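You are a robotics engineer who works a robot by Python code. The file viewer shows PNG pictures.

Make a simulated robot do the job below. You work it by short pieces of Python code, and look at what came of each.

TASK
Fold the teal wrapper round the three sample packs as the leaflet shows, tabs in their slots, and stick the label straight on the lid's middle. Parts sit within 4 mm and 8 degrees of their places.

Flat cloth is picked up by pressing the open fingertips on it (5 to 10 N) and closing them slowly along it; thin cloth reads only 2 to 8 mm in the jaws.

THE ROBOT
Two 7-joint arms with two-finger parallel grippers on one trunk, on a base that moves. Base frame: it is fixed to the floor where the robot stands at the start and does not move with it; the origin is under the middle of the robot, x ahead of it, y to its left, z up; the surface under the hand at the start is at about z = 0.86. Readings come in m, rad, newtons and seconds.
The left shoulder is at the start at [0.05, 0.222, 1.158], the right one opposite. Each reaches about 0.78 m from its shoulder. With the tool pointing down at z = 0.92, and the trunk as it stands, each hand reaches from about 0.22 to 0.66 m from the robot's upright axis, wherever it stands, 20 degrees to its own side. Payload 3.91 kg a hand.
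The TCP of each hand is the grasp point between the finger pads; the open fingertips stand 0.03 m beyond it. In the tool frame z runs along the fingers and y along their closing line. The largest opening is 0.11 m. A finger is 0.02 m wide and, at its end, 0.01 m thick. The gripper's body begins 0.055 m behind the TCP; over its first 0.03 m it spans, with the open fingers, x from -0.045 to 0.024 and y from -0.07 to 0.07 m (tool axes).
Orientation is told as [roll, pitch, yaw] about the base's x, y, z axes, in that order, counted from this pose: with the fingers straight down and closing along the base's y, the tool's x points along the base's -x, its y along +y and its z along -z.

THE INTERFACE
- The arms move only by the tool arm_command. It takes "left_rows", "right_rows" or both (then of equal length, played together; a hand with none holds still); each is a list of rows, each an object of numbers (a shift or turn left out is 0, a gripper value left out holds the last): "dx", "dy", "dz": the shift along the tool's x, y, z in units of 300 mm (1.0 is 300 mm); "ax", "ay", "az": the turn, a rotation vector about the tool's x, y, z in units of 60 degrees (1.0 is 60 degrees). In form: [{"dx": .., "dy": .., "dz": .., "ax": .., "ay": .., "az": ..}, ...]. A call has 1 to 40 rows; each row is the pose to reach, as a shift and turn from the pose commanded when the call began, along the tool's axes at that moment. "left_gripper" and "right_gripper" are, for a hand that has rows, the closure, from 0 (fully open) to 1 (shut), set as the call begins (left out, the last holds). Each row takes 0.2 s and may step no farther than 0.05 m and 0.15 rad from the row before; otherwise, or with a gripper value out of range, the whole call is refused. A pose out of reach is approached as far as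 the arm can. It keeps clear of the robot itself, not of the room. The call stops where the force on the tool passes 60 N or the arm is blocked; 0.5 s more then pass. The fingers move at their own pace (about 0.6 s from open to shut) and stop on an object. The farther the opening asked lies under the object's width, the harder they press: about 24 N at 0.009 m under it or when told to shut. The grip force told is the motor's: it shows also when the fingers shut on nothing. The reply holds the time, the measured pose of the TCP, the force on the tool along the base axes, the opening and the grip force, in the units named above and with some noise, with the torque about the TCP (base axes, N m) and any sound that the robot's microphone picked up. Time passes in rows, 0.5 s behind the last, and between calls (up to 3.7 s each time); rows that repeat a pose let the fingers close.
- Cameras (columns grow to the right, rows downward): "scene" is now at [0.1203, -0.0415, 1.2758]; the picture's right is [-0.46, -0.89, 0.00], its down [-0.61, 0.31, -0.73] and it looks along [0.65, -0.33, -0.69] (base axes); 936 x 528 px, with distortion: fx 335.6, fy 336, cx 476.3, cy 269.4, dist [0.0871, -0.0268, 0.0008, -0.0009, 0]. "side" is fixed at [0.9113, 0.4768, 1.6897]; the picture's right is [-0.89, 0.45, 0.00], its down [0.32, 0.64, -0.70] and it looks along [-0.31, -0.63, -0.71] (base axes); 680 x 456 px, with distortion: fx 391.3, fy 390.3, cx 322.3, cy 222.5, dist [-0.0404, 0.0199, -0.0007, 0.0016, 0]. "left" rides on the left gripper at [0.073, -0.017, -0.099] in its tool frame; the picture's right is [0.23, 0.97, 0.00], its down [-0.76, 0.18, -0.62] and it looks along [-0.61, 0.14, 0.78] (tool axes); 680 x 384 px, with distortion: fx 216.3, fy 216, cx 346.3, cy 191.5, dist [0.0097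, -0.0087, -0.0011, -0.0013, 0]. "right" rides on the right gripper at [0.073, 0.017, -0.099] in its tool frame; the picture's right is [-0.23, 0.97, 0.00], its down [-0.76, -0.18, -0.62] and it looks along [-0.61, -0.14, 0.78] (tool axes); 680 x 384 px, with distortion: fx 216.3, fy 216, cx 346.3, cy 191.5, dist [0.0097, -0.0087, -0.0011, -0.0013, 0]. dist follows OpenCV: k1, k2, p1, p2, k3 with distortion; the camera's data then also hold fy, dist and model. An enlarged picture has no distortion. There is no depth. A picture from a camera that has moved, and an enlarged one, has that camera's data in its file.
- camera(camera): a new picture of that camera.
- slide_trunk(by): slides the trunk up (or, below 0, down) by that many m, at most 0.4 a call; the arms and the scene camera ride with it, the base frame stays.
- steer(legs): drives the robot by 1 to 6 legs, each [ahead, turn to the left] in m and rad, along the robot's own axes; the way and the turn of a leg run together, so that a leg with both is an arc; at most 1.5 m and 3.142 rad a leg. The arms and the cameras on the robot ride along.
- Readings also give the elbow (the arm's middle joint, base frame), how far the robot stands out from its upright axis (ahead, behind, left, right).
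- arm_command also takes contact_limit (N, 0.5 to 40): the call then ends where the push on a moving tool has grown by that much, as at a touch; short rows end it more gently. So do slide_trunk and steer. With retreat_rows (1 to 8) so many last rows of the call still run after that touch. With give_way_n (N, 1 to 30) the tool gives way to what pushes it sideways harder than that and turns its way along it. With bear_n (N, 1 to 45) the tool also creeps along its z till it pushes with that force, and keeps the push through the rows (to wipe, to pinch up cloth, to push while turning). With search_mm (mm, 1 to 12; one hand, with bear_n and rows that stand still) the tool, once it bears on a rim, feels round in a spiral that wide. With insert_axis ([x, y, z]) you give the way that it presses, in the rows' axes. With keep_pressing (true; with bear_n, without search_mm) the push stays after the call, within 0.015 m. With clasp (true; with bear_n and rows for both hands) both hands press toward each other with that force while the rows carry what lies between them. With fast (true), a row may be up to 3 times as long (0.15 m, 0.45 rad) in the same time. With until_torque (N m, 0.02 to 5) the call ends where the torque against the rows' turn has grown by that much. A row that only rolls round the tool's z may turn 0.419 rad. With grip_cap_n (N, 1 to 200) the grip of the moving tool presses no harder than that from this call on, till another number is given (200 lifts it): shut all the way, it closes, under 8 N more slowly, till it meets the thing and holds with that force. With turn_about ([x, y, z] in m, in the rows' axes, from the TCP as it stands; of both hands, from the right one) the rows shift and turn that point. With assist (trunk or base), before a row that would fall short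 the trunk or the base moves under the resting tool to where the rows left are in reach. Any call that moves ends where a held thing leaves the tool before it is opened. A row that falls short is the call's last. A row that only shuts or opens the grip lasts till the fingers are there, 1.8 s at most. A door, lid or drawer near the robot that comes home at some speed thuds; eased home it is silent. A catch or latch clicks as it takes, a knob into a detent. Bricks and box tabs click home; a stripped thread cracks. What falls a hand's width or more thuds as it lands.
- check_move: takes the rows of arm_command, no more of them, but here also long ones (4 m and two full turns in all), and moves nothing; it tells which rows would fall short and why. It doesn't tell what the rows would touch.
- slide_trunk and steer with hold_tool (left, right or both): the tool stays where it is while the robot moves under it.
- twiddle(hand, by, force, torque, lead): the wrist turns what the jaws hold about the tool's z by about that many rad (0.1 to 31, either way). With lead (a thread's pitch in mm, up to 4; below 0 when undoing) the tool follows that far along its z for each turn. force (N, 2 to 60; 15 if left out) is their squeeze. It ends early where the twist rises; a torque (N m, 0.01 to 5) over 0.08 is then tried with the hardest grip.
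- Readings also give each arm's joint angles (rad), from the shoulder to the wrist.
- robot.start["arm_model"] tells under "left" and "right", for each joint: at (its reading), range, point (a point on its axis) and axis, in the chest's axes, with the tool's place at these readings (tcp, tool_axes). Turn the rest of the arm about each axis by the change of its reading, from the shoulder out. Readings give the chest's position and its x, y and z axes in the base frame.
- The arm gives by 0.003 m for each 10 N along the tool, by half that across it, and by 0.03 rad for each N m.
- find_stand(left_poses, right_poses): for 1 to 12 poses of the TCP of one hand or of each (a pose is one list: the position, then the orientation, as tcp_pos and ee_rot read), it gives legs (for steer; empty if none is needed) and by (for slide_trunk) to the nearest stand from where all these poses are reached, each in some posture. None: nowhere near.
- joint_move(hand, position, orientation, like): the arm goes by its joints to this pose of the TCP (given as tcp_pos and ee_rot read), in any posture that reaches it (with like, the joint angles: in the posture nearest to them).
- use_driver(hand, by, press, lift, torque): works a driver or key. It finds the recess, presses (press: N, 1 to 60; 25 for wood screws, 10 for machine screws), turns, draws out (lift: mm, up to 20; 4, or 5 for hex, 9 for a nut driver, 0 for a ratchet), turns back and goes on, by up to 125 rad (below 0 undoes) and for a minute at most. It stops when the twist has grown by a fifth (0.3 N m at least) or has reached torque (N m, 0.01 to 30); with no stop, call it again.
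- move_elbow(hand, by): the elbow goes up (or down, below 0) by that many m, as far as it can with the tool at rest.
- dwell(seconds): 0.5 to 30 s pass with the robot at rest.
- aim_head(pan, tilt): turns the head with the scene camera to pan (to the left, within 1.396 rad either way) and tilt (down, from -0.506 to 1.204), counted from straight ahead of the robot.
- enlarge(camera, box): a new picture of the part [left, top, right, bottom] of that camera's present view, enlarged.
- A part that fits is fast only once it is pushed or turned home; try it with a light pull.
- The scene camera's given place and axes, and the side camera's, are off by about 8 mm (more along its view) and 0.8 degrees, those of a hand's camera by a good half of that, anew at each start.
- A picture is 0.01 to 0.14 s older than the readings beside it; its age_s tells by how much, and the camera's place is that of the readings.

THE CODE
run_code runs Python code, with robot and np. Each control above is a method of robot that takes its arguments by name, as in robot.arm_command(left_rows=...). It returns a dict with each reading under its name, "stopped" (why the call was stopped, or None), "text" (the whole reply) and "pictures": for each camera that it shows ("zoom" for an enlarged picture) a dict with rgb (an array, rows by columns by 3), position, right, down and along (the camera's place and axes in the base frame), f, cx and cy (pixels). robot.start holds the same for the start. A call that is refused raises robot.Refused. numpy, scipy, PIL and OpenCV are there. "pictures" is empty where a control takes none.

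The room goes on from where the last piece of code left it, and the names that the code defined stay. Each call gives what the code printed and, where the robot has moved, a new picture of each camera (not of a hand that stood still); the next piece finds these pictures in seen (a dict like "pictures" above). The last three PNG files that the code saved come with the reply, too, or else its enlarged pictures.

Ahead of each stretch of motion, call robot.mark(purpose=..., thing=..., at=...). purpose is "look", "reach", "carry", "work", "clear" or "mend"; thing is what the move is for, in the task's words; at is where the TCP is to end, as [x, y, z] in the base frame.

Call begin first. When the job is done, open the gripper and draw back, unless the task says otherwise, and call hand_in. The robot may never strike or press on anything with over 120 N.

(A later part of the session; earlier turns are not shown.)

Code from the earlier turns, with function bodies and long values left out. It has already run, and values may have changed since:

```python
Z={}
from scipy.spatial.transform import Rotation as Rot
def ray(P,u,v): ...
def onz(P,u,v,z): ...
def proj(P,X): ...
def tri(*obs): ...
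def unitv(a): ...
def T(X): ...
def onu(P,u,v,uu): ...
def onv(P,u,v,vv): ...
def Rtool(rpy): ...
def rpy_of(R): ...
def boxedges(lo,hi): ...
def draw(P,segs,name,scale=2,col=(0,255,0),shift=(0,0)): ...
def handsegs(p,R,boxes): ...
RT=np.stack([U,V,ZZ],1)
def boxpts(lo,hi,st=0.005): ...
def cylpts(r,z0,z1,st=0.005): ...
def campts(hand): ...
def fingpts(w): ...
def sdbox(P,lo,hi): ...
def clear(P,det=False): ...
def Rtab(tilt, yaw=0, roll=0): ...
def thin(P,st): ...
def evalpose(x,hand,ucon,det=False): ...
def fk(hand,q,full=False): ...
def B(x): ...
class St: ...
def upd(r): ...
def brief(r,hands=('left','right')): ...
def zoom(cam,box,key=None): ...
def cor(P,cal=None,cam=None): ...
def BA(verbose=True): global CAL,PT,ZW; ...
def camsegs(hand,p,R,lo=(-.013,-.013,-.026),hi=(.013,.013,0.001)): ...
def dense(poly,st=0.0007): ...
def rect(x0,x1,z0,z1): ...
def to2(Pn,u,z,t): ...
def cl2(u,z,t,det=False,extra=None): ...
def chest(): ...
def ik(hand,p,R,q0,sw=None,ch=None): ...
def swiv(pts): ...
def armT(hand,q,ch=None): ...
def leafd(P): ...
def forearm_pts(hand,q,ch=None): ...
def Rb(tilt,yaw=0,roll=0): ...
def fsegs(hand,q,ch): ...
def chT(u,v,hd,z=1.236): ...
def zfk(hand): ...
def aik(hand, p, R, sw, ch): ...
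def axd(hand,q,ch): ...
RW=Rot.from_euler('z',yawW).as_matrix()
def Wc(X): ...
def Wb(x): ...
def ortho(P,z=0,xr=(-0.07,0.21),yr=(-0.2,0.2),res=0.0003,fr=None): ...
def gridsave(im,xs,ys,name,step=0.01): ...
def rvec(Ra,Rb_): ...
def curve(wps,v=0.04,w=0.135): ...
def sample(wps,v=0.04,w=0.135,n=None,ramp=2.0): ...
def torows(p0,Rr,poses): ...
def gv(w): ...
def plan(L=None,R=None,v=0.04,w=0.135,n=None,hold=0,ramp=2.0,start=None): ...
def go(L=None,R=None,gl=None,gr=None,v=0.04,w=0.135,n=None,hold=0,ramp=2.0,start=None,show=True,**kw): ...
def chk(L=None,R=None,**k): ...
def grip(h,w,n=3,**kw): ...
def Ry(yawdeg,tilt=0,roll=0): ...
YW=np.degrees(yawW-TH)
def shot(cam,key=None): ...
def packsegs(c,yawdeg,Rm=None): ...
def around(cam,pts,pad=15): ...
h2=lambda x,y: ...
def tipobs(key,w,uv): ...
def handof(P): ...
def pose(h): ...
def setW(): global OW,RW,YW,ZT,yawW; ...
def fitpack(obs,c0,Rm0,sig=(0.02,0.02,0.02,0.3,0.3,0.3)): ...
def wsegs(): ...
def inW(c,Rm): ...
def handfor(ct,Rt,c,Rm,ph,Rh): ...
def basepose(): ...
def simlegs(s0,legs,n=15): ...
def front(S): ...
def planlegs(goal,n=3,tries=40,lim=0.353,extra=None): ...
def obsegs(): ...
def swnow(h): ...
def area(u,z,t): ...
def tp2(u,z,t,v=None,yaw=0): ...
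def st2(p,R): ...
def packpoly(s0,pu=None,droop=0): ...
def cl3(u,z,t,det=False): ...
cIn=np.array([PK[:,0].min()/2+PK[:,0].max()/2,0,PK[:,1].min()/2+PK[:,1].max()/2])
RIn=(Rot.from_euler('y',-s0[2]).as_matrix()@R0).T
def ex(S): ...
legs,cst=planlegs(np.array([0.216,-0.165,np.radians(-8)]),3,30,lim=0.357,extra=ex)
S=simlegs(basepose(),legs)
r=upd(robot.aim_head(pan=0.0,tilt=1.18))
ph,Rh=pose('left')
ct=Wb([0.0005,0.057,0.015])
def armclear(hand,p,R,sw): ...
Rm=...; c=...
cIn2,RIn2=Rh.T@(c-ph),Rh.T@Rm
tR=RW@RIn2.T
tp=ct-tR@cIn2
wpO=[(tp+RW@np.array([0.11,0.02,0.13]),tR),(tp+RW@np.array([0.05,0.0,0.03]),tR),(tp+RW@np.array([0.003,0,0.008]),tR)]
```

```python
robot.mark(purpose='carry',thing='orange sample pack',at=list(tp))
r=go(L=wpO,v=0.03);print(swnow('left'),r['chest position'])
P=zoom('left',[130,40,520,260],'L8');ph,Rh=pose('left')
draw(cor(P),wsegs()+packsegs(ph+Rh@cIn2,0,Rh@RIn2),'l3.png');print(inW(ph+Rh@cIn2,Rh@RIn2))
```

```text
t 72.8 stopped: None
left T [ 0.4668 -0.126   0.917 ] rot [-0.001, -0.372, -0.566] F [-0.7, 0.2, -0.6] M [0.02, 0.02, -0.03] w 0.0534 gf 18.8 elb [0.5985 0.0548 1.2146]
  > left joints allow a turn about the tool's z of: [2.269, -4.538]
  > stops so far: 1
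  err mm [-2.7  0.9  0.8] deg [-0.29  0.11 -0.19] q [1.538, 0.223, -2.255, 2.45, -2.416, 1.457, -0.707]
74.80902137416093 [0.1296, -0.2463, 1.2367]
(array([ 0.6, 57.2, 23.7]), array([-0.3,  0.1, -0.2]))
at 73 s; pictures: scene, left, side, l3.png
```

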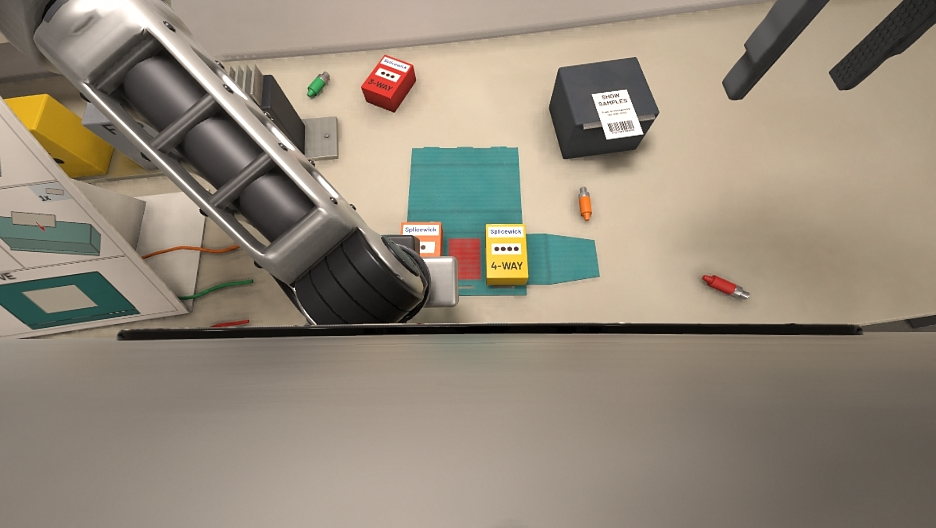

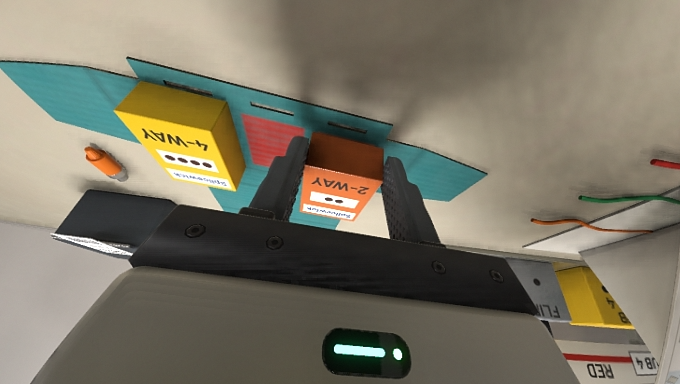

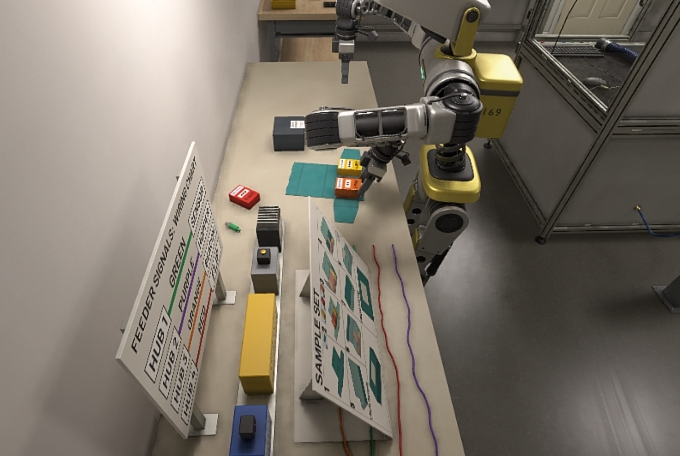

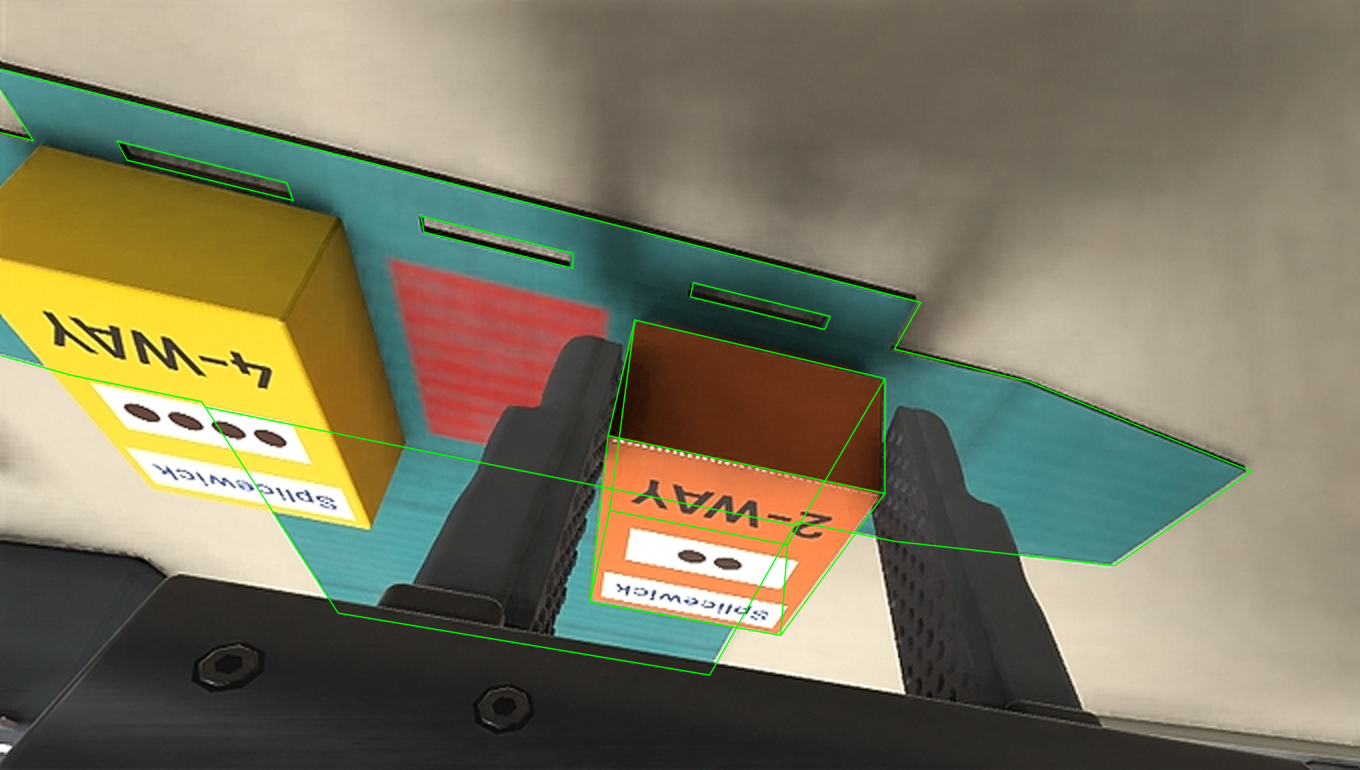

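```python
tp=Wb([0.0003,0.0572,0.015])-tR@cIn2
r=go(L=[(tp+[0,0,0.003],tR),(tp-[0,0,0.0025],tR)],v=0.005,contact_limit=2.5)
ph,Rh=pose('left');print(inW(ph+Rh@cIn2,Rh@RIn2))
P=zoom('left',[120,40,460,230],'L9')
im,xs,ys=ortho(P,xr=(-0.065,0.05),yr=(-0.1,0.13),res=0.0002);gridsave(im,xs,ys,'o1.png',0.005)
```

```text
t 74.3 stopped: stopped in row 5 (left hand): the force on the tool changed by as much as was asked; the commanded pose now lies on the row's line, as far along as the tool got
left T [ 0.4669 -0.1247  0.9081] rot [0.01, -0.371, -0.566] F [0.1, 0.4, -0.3] M [0.0, -0.01, 0.0] w 0.0534 gf 19.3 elb [0.6011 0.0528 1.2068]
  > left joints allow a turn about the tool's z of: [2.793, -4.538]
  > stops so far: 1
  > stopped in row 5 (left hand): the force on the tool changed by as much as was asked; the commanded pose now lies on the row's line, as far along as the tool got
  err mm [0.1 0.1 1.7] deg [ 0.26  0.02 -0.11] q [1.517, 0.213, -2.274, 2.423, -2.431, 1.45, -0.709]
(array([ 0.3, 57.3, 14.2]), array([ 0.3,  0.1, -0.1]))
at 74 s; pictures: scene, left, side, o1.png
```

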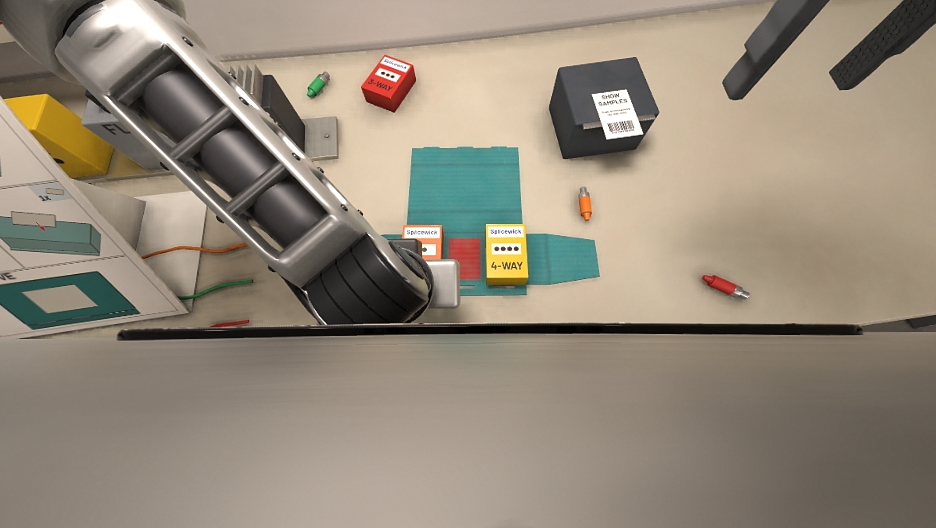

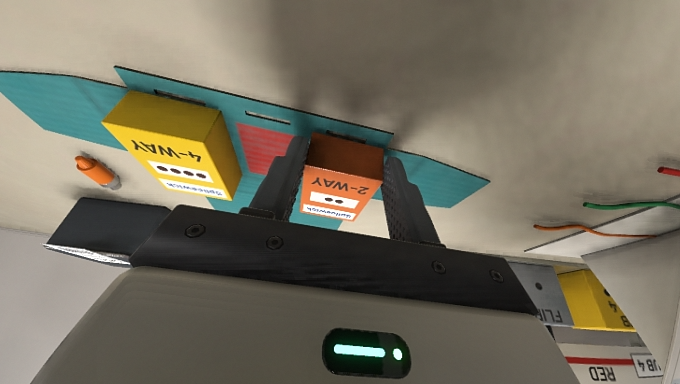

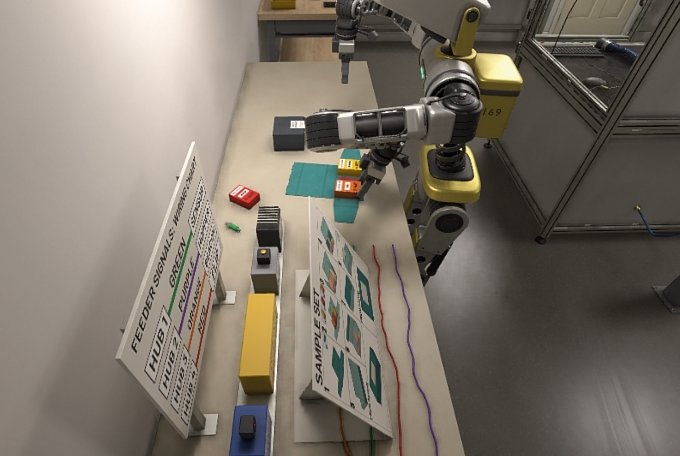

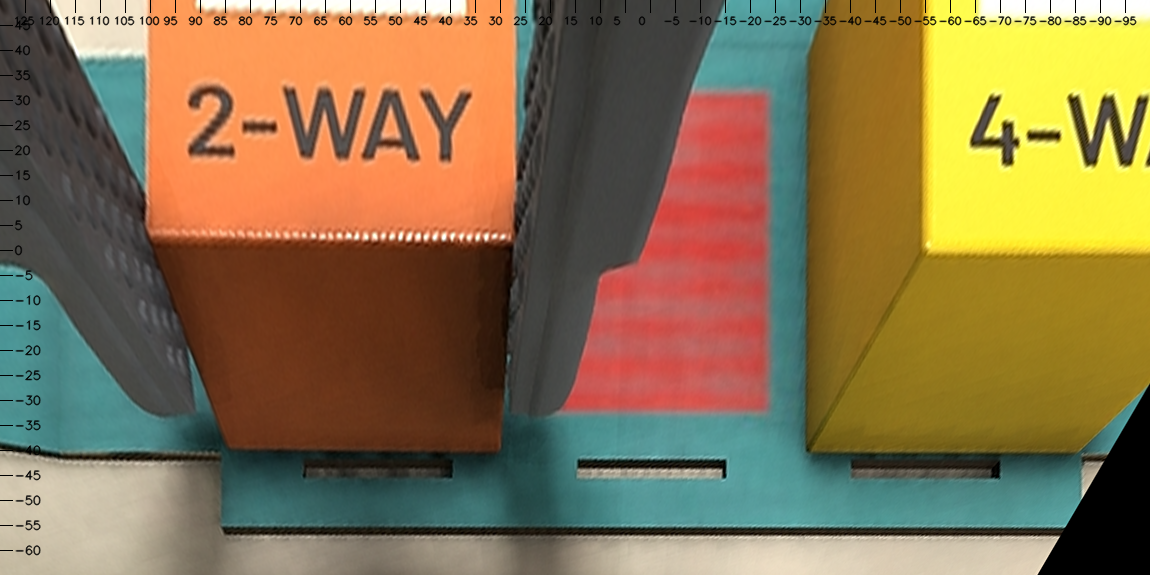

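```python
cR=(PT['Ra']+PT['Rd'])/2;d=T(PT['Rd']-PT['Rb']);aR=np.degrees(np.arctan2(d[1],d[0]));print(T(cR),aR)
hv=np.array([cR[0],cR[1],0.945]);p,R=pose('left')
wp=[(p+RW@np.array([0.025,0,0.03]),Ry(YW,17)),(p+RW@np.array([0.12,0,0.065]),Ry(YW+15,6)),(hv+B([-0.04,0,0.02]),Ry(aR+86)),(hv,Ry(aR+90))]
t=robot.check_move(**plan(L=wp+[(hv-[0,0,0.05],Ry(aR+90))]))['text'];print(t)
if 'every row' in t:
    robot.mark(purpose='clear',thing='orange sample pack',at=list(wp[0][0]))
    grip('left',0.075,n=1)
    robot.mark(purpose='reach',thing='red sample pack',at=[cR[0],cR[1],0.896])
    r=go(L=wp,gl=0.105)
    sg=packsegs(np.array([cR[0],cR[1],ZT+0.015]),aR)
    P=zoom('left',around('left',np.array(sg).reshape(-1,3),25),'Rd1');draw(cor(P),sg,'l3.png')
```

```text
[ 0.8413 -0.106   0.889 ] -32.61347128698591
every row is in reach
t 74.9 stopped: None
left T [ 0.4671 -0.1248  0.9081] rot [0.012, -0.371, -0.559] F [0.6, 0.4, 0.1] M [0.0, 0.0, -0.01] w 0.0752 gf 0.0 elb [0.5958 0.0536 1.2059]
  > left joints allow a turn about the tool's z of: [2.793, -4.538]
  > stops so far: 1
t 78.0 stopped: None
left T [ 0.8424 -0.1069  0.9487] rot [-0.005, 0.004, 0.563] F [-0.7, 0.2, -0.2] M [0.0, 0.02, 0.0] w 0.1055 gf 0.1 elb [0.5993 0.034  1.2069]
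  > left joints allow a turn about the tool's z of: [1.396, -4.538]
  > stops so far: 1
  err mm [-0.1 -0.6  4. ] deg [-0.36 -0.14 -0.09] q [1.485, 0.161, -1.883, 0.62, -1.349, 1.311, -1.559]
at 78 s; pictures: scene, left, side, l3.png
```

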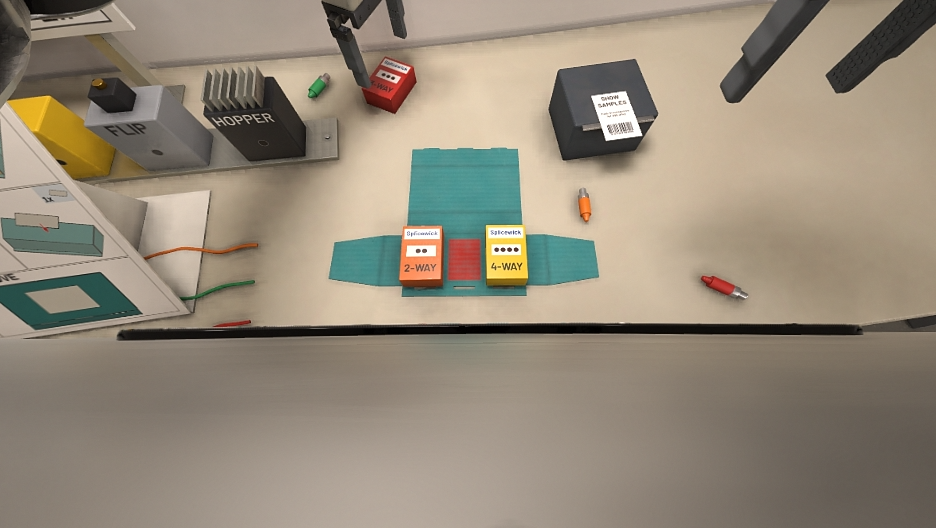

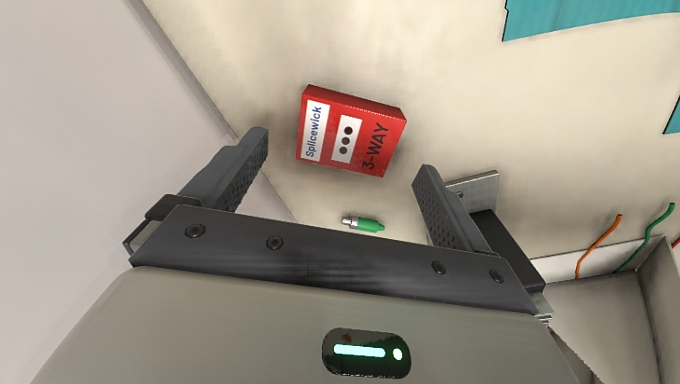

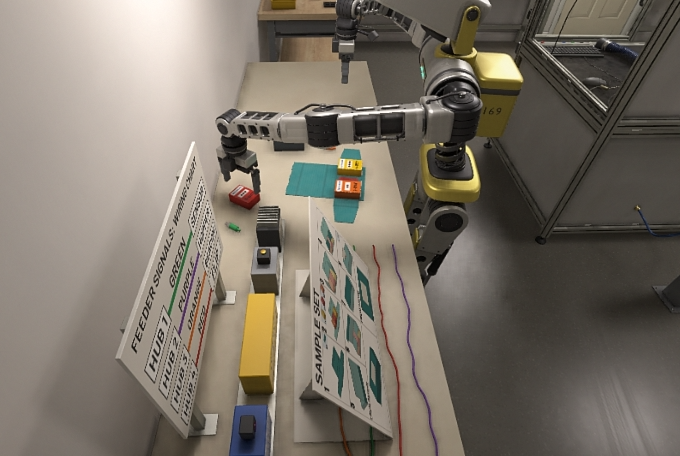

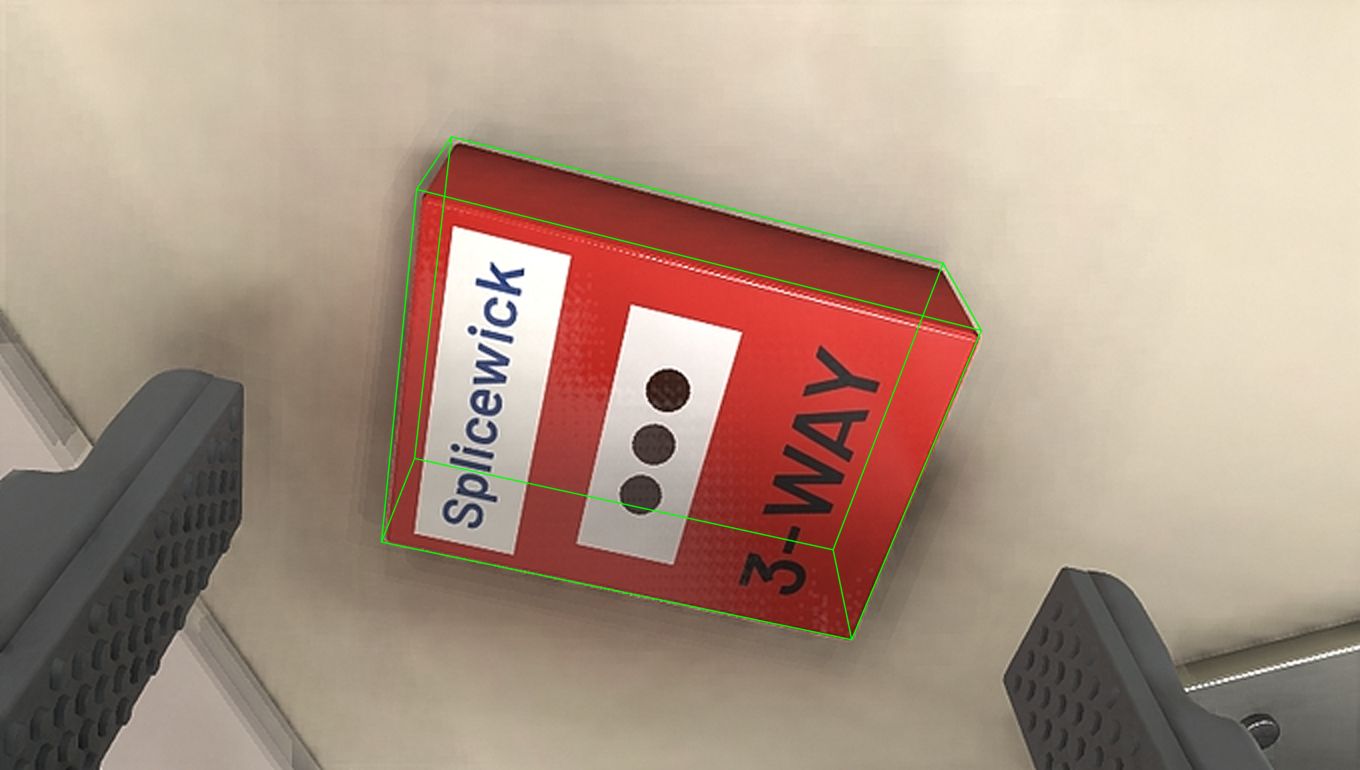

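```python
gR=np.array([cR[0],cR[1],ZT+0.038])+B([0.0003,0.0004,0])
r=go(L=[(gR,Ry(aR+90))],v=0.022)
P=cor(shot('left'));Rm=RT@Rot.from_euler('z',np.radians(aR)).as_matrix()
q=proj(P,[np.array([cR[0],cR[1],ZT+0.03])+Rm@np.array([a,b,0]) for a in(-.036,.008) for b in(-.024,.024)]).round().astype(int)
px=np.array([P['rgb'][v,u] for u,v in q]).astype(int);print(px)
if ((px[:,0]-px[:,1])>40).all():
    robot.mark(purpose='carry',thing='red sample pack',at=list(Wb([0,0,0.038])))
    r=grip('left',0.074,n=2)
    if r['left_gripper_force']>5:
        p,R=pose('left');hv=Wb([0,-0.0005,0.079])
        r=go(L=[(p+B([-0.01,0,0.035]),R),((p+hv)/2+[0,0,0.045],Ry(YW+80)),(hv+[0,0,0.012]+RW@np.array([0.015,0,0]),Ry(YW+90)),(hv,Ry(YW+90))],v=0.035)
        P=zoom('left',[200,20,500,260],'Rd2')
```

```text
t 79.4 stopped: None
left T [ 0.8433 -0.1054  0.8956] rot [0.001, -0.004, 0.564] F [-0.2, 0.2, 0.0] M [0.0, 0.0, 0.01] w 0.1055 gf 0.1 elb [ 0.5883 -0.0028  1.1702]
  > left joints allow a turn about the tool's z of: [1.222, -4.712]
  > stops so far: 1
  err mm [ 0.4 -0.4 -2. ] deg [ 0.24 -0.14 -0.2 ] q [1.356, 0.044, -1.88, 0.367, -1.354, 1.257, -1.681]
[[196  45  38]
 [102  41  35]
 [189  40  33]
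 [110  50  44]]
t 80.1 stopped: None
left T [ 0.8432 -0.1053  0.8954] rot [0.001, -0.004, 0.564] F [-0.3, 0.0, 0.7] M [0.01, 0.03, 0.02] w 0.0789 gf 11.8 elb [ 0.5883 -0.0028  1.1702]
  > left joints allow a turn about the tool's z of: [1.222, -4.712]
  > stops so far: 1
t 83.2 stopped: None
left T [ 0.5091 -0.1879  0.9406] rot [0.002, 0.004, 0.994] F [-0.4, -0.3, -0.3] M [-0.04, 0.0, 0.02] w 0.0788 gf 11.6 elb [0.5954 0.0538 1.2591]
  > left joints allow a turn about the tool's z of: [3.316, -2.793]
  > stops so far: 1
  err mm [ 0.5 -0.2  0.8] deg [-0.13  0.31 -0.1 ] q [1.684, 0.23, -2.059, 2.082, -1.702, 1.11, 0.279]
at 83 s; pictures: scene, left, side, 216_zoom.png
```

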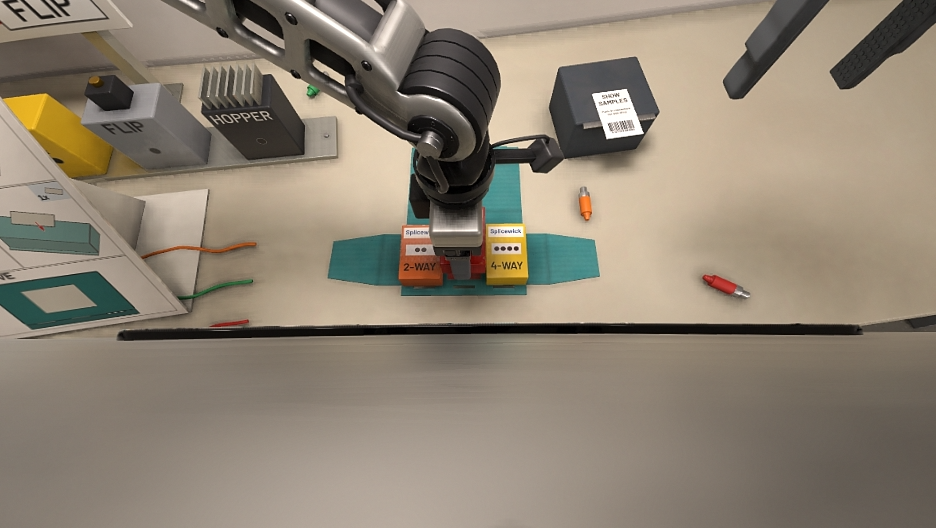

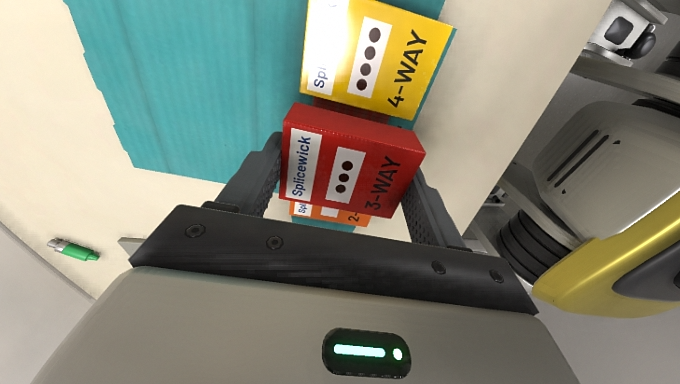

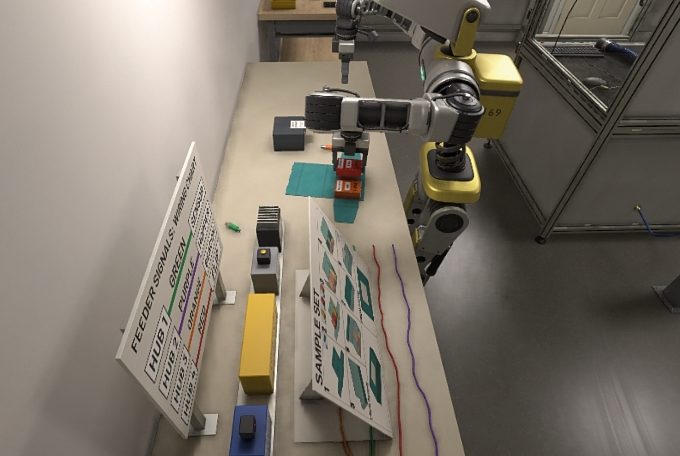

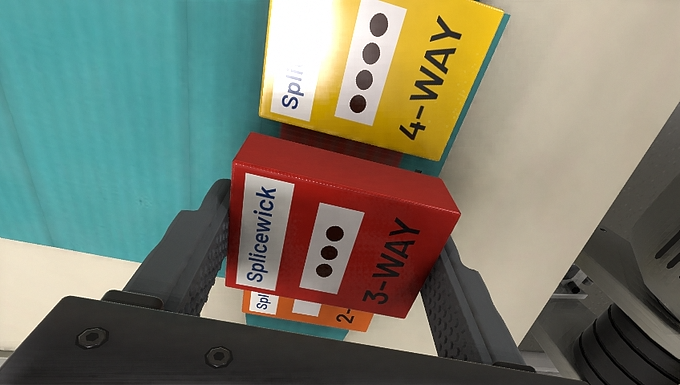

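```python
ph,Rh=pose('left')
c,Rm=fitpack({'Rd2':dict(a=(404,318),b=(461,213),c=(225,286),d=(232,161),b0=(440,177),d0=(251,131))},ph+[0,0,-0.021],RW,sig=(.003,.01,.002,.02,.02,.05))
print('red',inW(c,Rm),Rh.T@(c-ph)*1e3)
P=cor(Z['Rd2']);print('yellow',[(Wc(onz(P,u,v,ZW+0.03))*1e3).round(1) for u,v in[(259,115),(440,160),(503,10)]],'orange',[(Wc(onz(P,u,v,ZW+0.03))*1e3).round(1) for u,v in[(242,312),(366,332)]])
tp,tR=handfor(Wb([0.0002,-0.0006,0.015]),RW,c,Rm,ph,Rh)
r=go(L=[(tp+[0,0,0.034],tR),(tp+[0,0,0.004],tR),(tp-[0,0,0.002],tR)],v=0.008,contact_limit=2.5)
ph2,Rh2=pose('left');D=Rh2@Rh.T;print(inW(ph2+D@(c-ph),D@Rm))
P=zoom('left',[200,20,500,260],'Rd3')
```

```text
res [ 0.8 -0.7 -0.2  0.  -0.3 -0.5  0.3 -0.5  0.8  1.2 -1.3  0.6]
red (array([ 0.3, -0.9, 57.4]), array([-0.4, -0.2, -0.3])) [ 0.2566  0.1324 22.4892]
yellow [array([ 38.7, -31.4,  30. ]), array([-40.8, -31.2,  30. ]), array([-39.9, -85. ,  30. ])] orange [array([37.5, 84.5, 30. ]), array([-41.6,  84. ,  30. ])]
t 85.9 stopped: stopped in row 8 (left hand): the force on the tool changed by as much as was asked; the commanded pose now lies on the row's line, as far along as the tool got
left T [ 0.5092 -0.1871  0.8972] rot [0.003, -0.007, 1.002] F [0.3, 0.3, 0.4] M [-0.05, -0.01, -0.02] w 0.0788 gf 12.3 elb [0.6001 0.0454 1.2302]
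  > left joints allow a turn about the tool's z of: [3.316, -2.793]
  > stops so far: 1
  > stopped in row 8 (left hand): the force on the tool changed by as much as was asked; the commanded pose now lies on the row's line, as far along as the tool got
  err mm [-0.4  0.7  0.9] deg [ 0.13 -0.46  0.17] q [1.588, 0.197, -2.128, 2.012, -1.806, 1.072, 0.304]
(array([-0.1,  0.1, 13.9]), array([ 0.2, -0.4,  0.2]))
at 86 s; pictures: scene, left, side, 225_zoom.png
```

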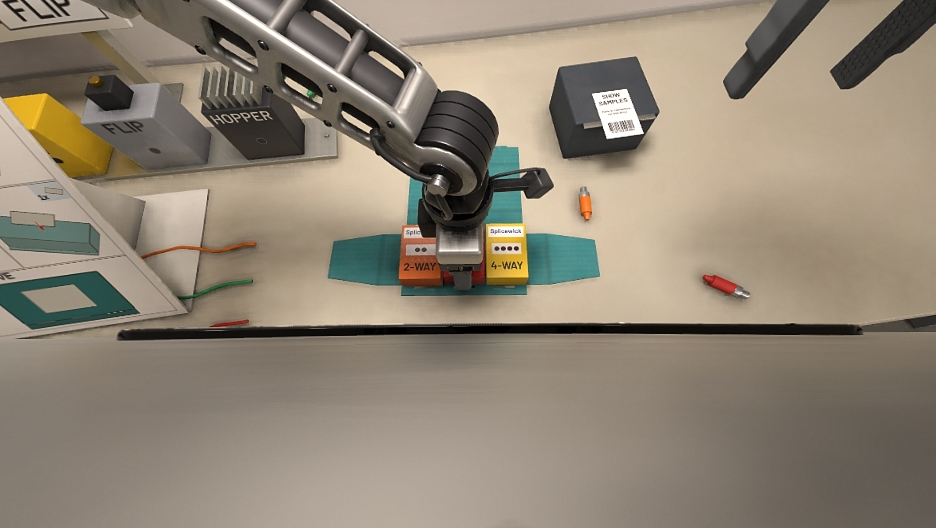

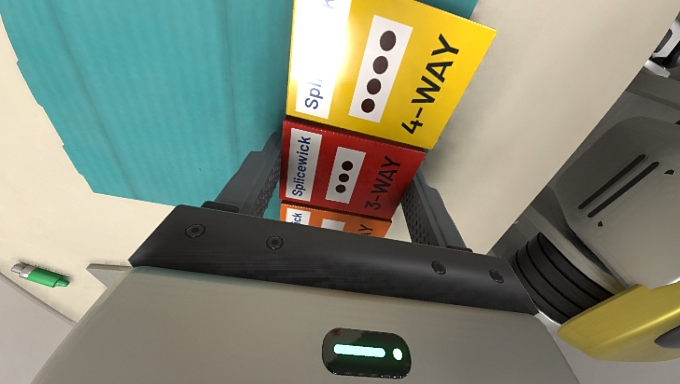

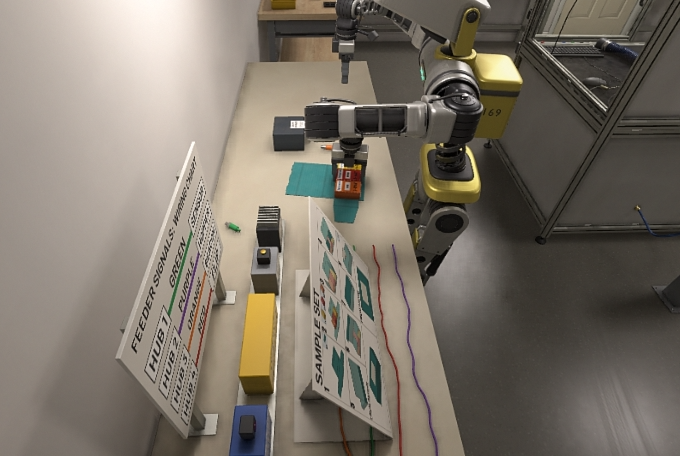

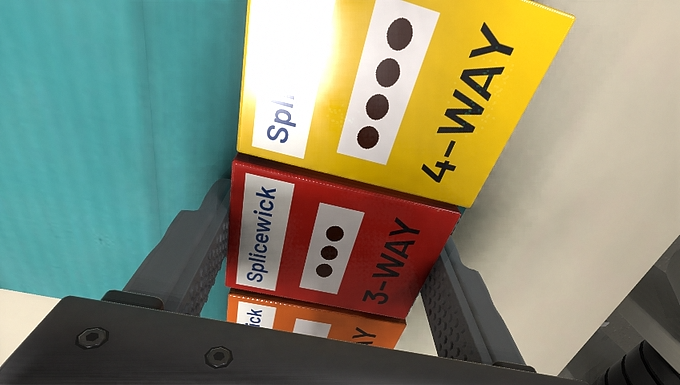

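```python
def sidepose(s,y,z,tilt,pt=(0,0,0.03),x=0.0):
    R=Ry(YW+90*s,tilt);return (Wb([x,s*y,z])-R@np.array(pt),R)
PIN=(0.009,0,0.029)
def liftpath(s,a0,a1,n=8,t0=2,k=0.25):
    out=[]
    for a in np.linspace(a0,a1,n+1)[1:]:
        b=a*(1+k);y=0.0867+0.0328*np.cos(np.radians(a))+0.039*np.cos(np.radians(b));z=-0.001+0.0328*np.sin(np.radians(a))+0.039*np.sin(np.radians(b))
        out.append(sidepose(s,y,z,t0+a,PIN))
    return out
print(swnow('left'),swnow('right'))
for h,s in(('left',1),('right',-1)):
    for nm,ps in(('pinch',sidepose(s,.1585,-.001,2,PIN)),('lift',liftpath(s,0,40)[-1]),('under',sidepose(s,.16,.015,-45)),('top',sidepose(s,.055,.042,-35))):
        for sw in(60,75,90): print(h,nm,sw,armclear(h,*ps,sw*s))
for h,s in(('L',1),('R',-1)):
    chk(**{h:[sidepose(s,.1585,.03,2,PIN),sidepose(s,.1585,-.001,2,PIN)]+liftpath(s,0,40)+[sidepose(s,.19,.05,0),sidepose(s,.16,.015,-45),sidepose(s,.1,.03,-45),sidepose(s,.055,.042,-35)]},v=0.05,w=0.149,ramp=0.1)
```

```text
70.2283915649594 -94.55868560985775
left pinch 60 (array([ 1.73,  0.71, -2.43,  2.25, -1.99,  0.96,  0.06]), np.float64(0.14), array([0.558, 0.194, 1.259]), np.float64(0.121))
left pinch 75 (array([ 1.49,  0.86, -2.13,  2.25, -2.04,  1.17, -0.06]), np.float64(0.27), array([0.535, 0.228, 1.207]), np.float64(0.108))
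left pinch 90 (array([ 1.13,  0.94, -1.73,  2.25, -2.11,  1.38, -0.18]), np.float64(0.27), array([0.503, 0.248, 1.152]), np.float64(0.105))
left lift 60 (array([ 1.69,  0.1 , -2.26,  1.99, -1.53,  1.61,  0.27]), np.float64(0.31), array([0.597, 0.017, 1.259]), np.float64(0.204))
left lift 75 (array([ 1.51,  0.22, -2.08,  1.99, -1.66,  1.83,  0.27]), np.float64(0.17), array([0.598, 0.051, 1.208]), np.float64(0.146))
left lift 90 (array([ 1.31,  0.3 , -1.88,  1.99, -1.82,  2.05,  0.23]), np.float64(-0.05), array([0.586, 0.077, 1.154]), np.float64(0.106))
left under 60 (array([ 1.6 ,  1.26, -2.41,  2.06, -0.85,  0.45, -1.6 ]), np.float64(0.15), array([0.442, 0.308, 1.223]), np.float64(0.046))
left under 75 (array([ 0.79,  1.35, -1.48,  2.06, -1.18,  0.64, -1.37]), np.float64(0.45), array([0.401, 0.32 , 1.177]), np.float64(0.046))
left under 90 (array([ 0.06,  1.24, -0.64,  2.06, -1.38,  0.86, -1.27]), np.float64(0.45), array([0.362, 0.316, 1.128]), np.float64(0.047))
left top 60 (array([ 1.76,  0.8 , -2.45,  2.27, -1.95,  0.32, -0.06]), np.float64(0.11), array([0.543, 0.217, 1.262]), np.float64(0.12))
left top 75 (array([ 1.49,  0.95, -2.12,  2.27, -1.88,  0.54, -0.25]), np.float64(0.25), array([0.517, 0.249, 1.21 ]), np.float64(0.113))
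left top 90 (array([ 1.08,  1.03, -1.66,  2.27, -1.88,  0.77, -0.37]), np.float64(0.25), array([0.484, 0.266, 1.154]), np.float64(0.11))
right pinch 60 (array([ 1.72,  0.54, -2.38,  2.22, -1.95,  0.95,  0.18]), np.float64(0.18), array([ 0.478, -0.571,  1.259]), np.float64(0.524))
right pinch 75 (array([ 1.5 ,  0.69, -2.13,  2.22, -2.01,  1.17,  0.07]), np.float64(0.3), array([ 0.452, -0.602,  1.207]), np.float64(0.524))
right pinch 90 (array([ 1.21,  0.78, -1.82,  2.22, -2.09,  1.38, -0.04]), np.float64(0.3), array([ 0.419, -0.618,  1.152]), np.float64(0.524))
right lift 60 (array([ 1.68, -0.03, -2.22,  1.89, -1.45,  1.62,  0.27]), np.float64(0.34), array([ 0.536, -0.412,  1.256]), np.float64(0.363))
right lift 75 (array([ 1.51,  0.08, -2.06,  1.89, -1.59,  1.83,  0.28]), np.float64(0.18), array([ 0.532, -0.443,  1.207]), np.float64(0.363))
right lift 90 (array([ 1.31,  0.16, -1.88,  1.89, -1.75,  2.04,  0.26]), np.float64(-0.04), array([ 0.518, -0.464,  1.154]), np.float64(0.363))
right under 60 (array([ 1.58,  1.14, -2.42,  2.11, -0.95,  0.31, -1.41]), np.float64(0.15), array([ 0.338, -0.676,  1.222]), np.float64(0.675))
right under 75 (array([ 1.05,  1.25, -1.79,  2.11, -1.3 ,  0.52, -1.16]), np.float64(0.4), array([ 0.294, -0.682,  1.177]), np.float64(0.675))
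right under 90 (array([ 0.37,  1.21, -1.01,  2.11, -1.48,  0.75, -1.09]), np.float64(0.4), array([ 0.254, -0.673,  1.127]), np.float64(0.675))
right top 60 (array([ 1.74,  0.63, -2.4 ,  2.25, -2.19,  0.32,  0.31]), np.float64(0.16), array([ 0.461, -0.593,  1.262]), np.float64(0.546))
right top 75 (array([ 1.5 ,  0.78, -2.13,  2.25, -2.03,  0.53,  0.01]), np.float64(0.27), array([ 0.432, -0.621,  1.21 ]), np.float64(0.546))
right top 90 (array([ 1.19,  0.87, -1.77,  2.25, -2.  ,  0.75, -0.16]), np.float64(0.27), array([ 0.398, -0.634,  1.154]), np.float64(0.546))
every row is in reach
right hand would fall short: row 15, 16, 17, 18, 19 (row 15: the arm would meet the other arm; short by 0.004 m and 0.035 rad; another posture of the arm reaches the last pose; with assist the robot looks for a place from which the rows are in reach)
at 86 s; pictures: scene, side
```

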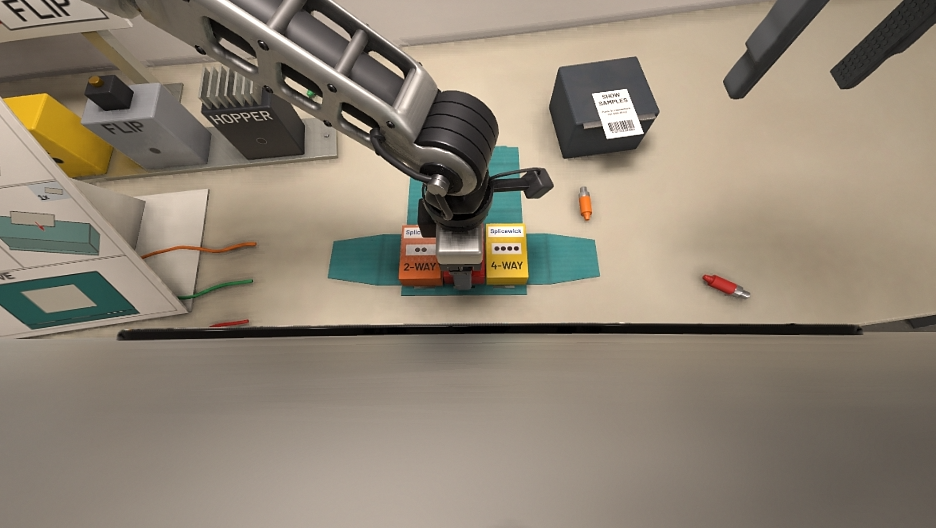

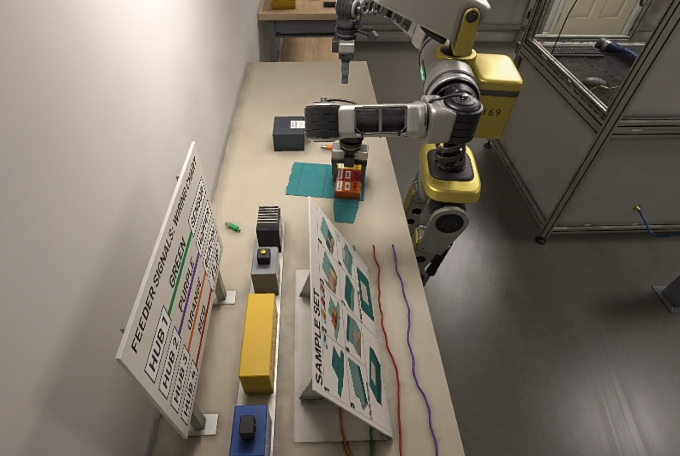

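```python
robot.mark(purpose='clear',thing='red sample pack',at=list(pose('left')[0]+[0,0,0.035]))
grip('left',0.097,n=1)
p,R=pose('left');pr,Rr=pose('right')
hl=sidepose(1,.1585,.010,2,PIN);hr=sidepose(-1,.1585,.010,2,PIN)
robot.mark(purpose='reach',thing="teal wrapper's side flaps",at=list(sidepose(-1,.1585,-.001,2,PIN)[0]))
r=go(L=[(p+[0,0,0.032]+RW@np.array([0,0.004,0]),R),(Wb([0,0.11,0.08]),R),(hl[0]+[0,0,0.015],hl[1]),hl],R=[(hr[0]+[0,0,0.06]+RW@np.array([0,-0.02,0]),Ry(YW-75,0)),(hr[0]+[0,0,0.015],hr[1]),hr],gl=0.09,gr=0.082,v=0.03)
print(swnow('left'),swnow('right'))
P=zoom('right',[200,0,500,240],'F1');draw(cor(P),wsegs(),'y1.png')
P=zoom('left',[200,0,500,240],'F2');draw(cor(P),wsegs(),'l3.png')
```

```text
t 86.5 stopped: None
left T [ 0.5092 -0.1871  0.8972] rot [0.003, -0.007, 1.002] F [1.0, 1.4, -0.3] M [0.0, -0.01, -0.02] w 0.0967 gf 0.1 elb [0.5993 0.0471 1.2297]
  > left joints allow a turn about the tool's z of: [3.316, -2.793]
  > stops so far: 1
t 90.0 stopped: None
left T [ 0.5336 -0.023   0.8991] rot [0.001, -0.033, 0.996] F [-0.3, -0.2, -0.8] M [0.01, 0.01, -0.05] w 0.0896 gf 0.1 elb [0.5378 0.2294 1.2241]
right T [ 0.4832 -0.3542  0.8999] rot [-0.002, -0.037, -2.147] F [0.3, 0.4, -1.0] M [-0.01, 0.01, 0.0] w 0.0819 gf 0.0 elb [ 0.417  -0.6184  1.1563]
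  > left joints allow a turn about the tool's z of: [2.967, -3.142]
  > right joints allow a turn about the tool's z of: [3.491, -3.142]
  > stops so far: 1
  err mm [ 1.  -0.4 -1.4] deg [-0.12  0.03  0.06] q [1.574, 0.848, -2.185, 2.269, -1.993, 1.147, -0.051]
  err mm [0.1 0.1 0.6] deg [-0.07  0.17  0.07] q [1.223, 0.792, -1.785, 2.248, -2.058, 1.415, -0.038]
72.35679244320174 -90.80527564268372
at 90 s; pictures: scene, right, left, side, y1.png, l3.png
```

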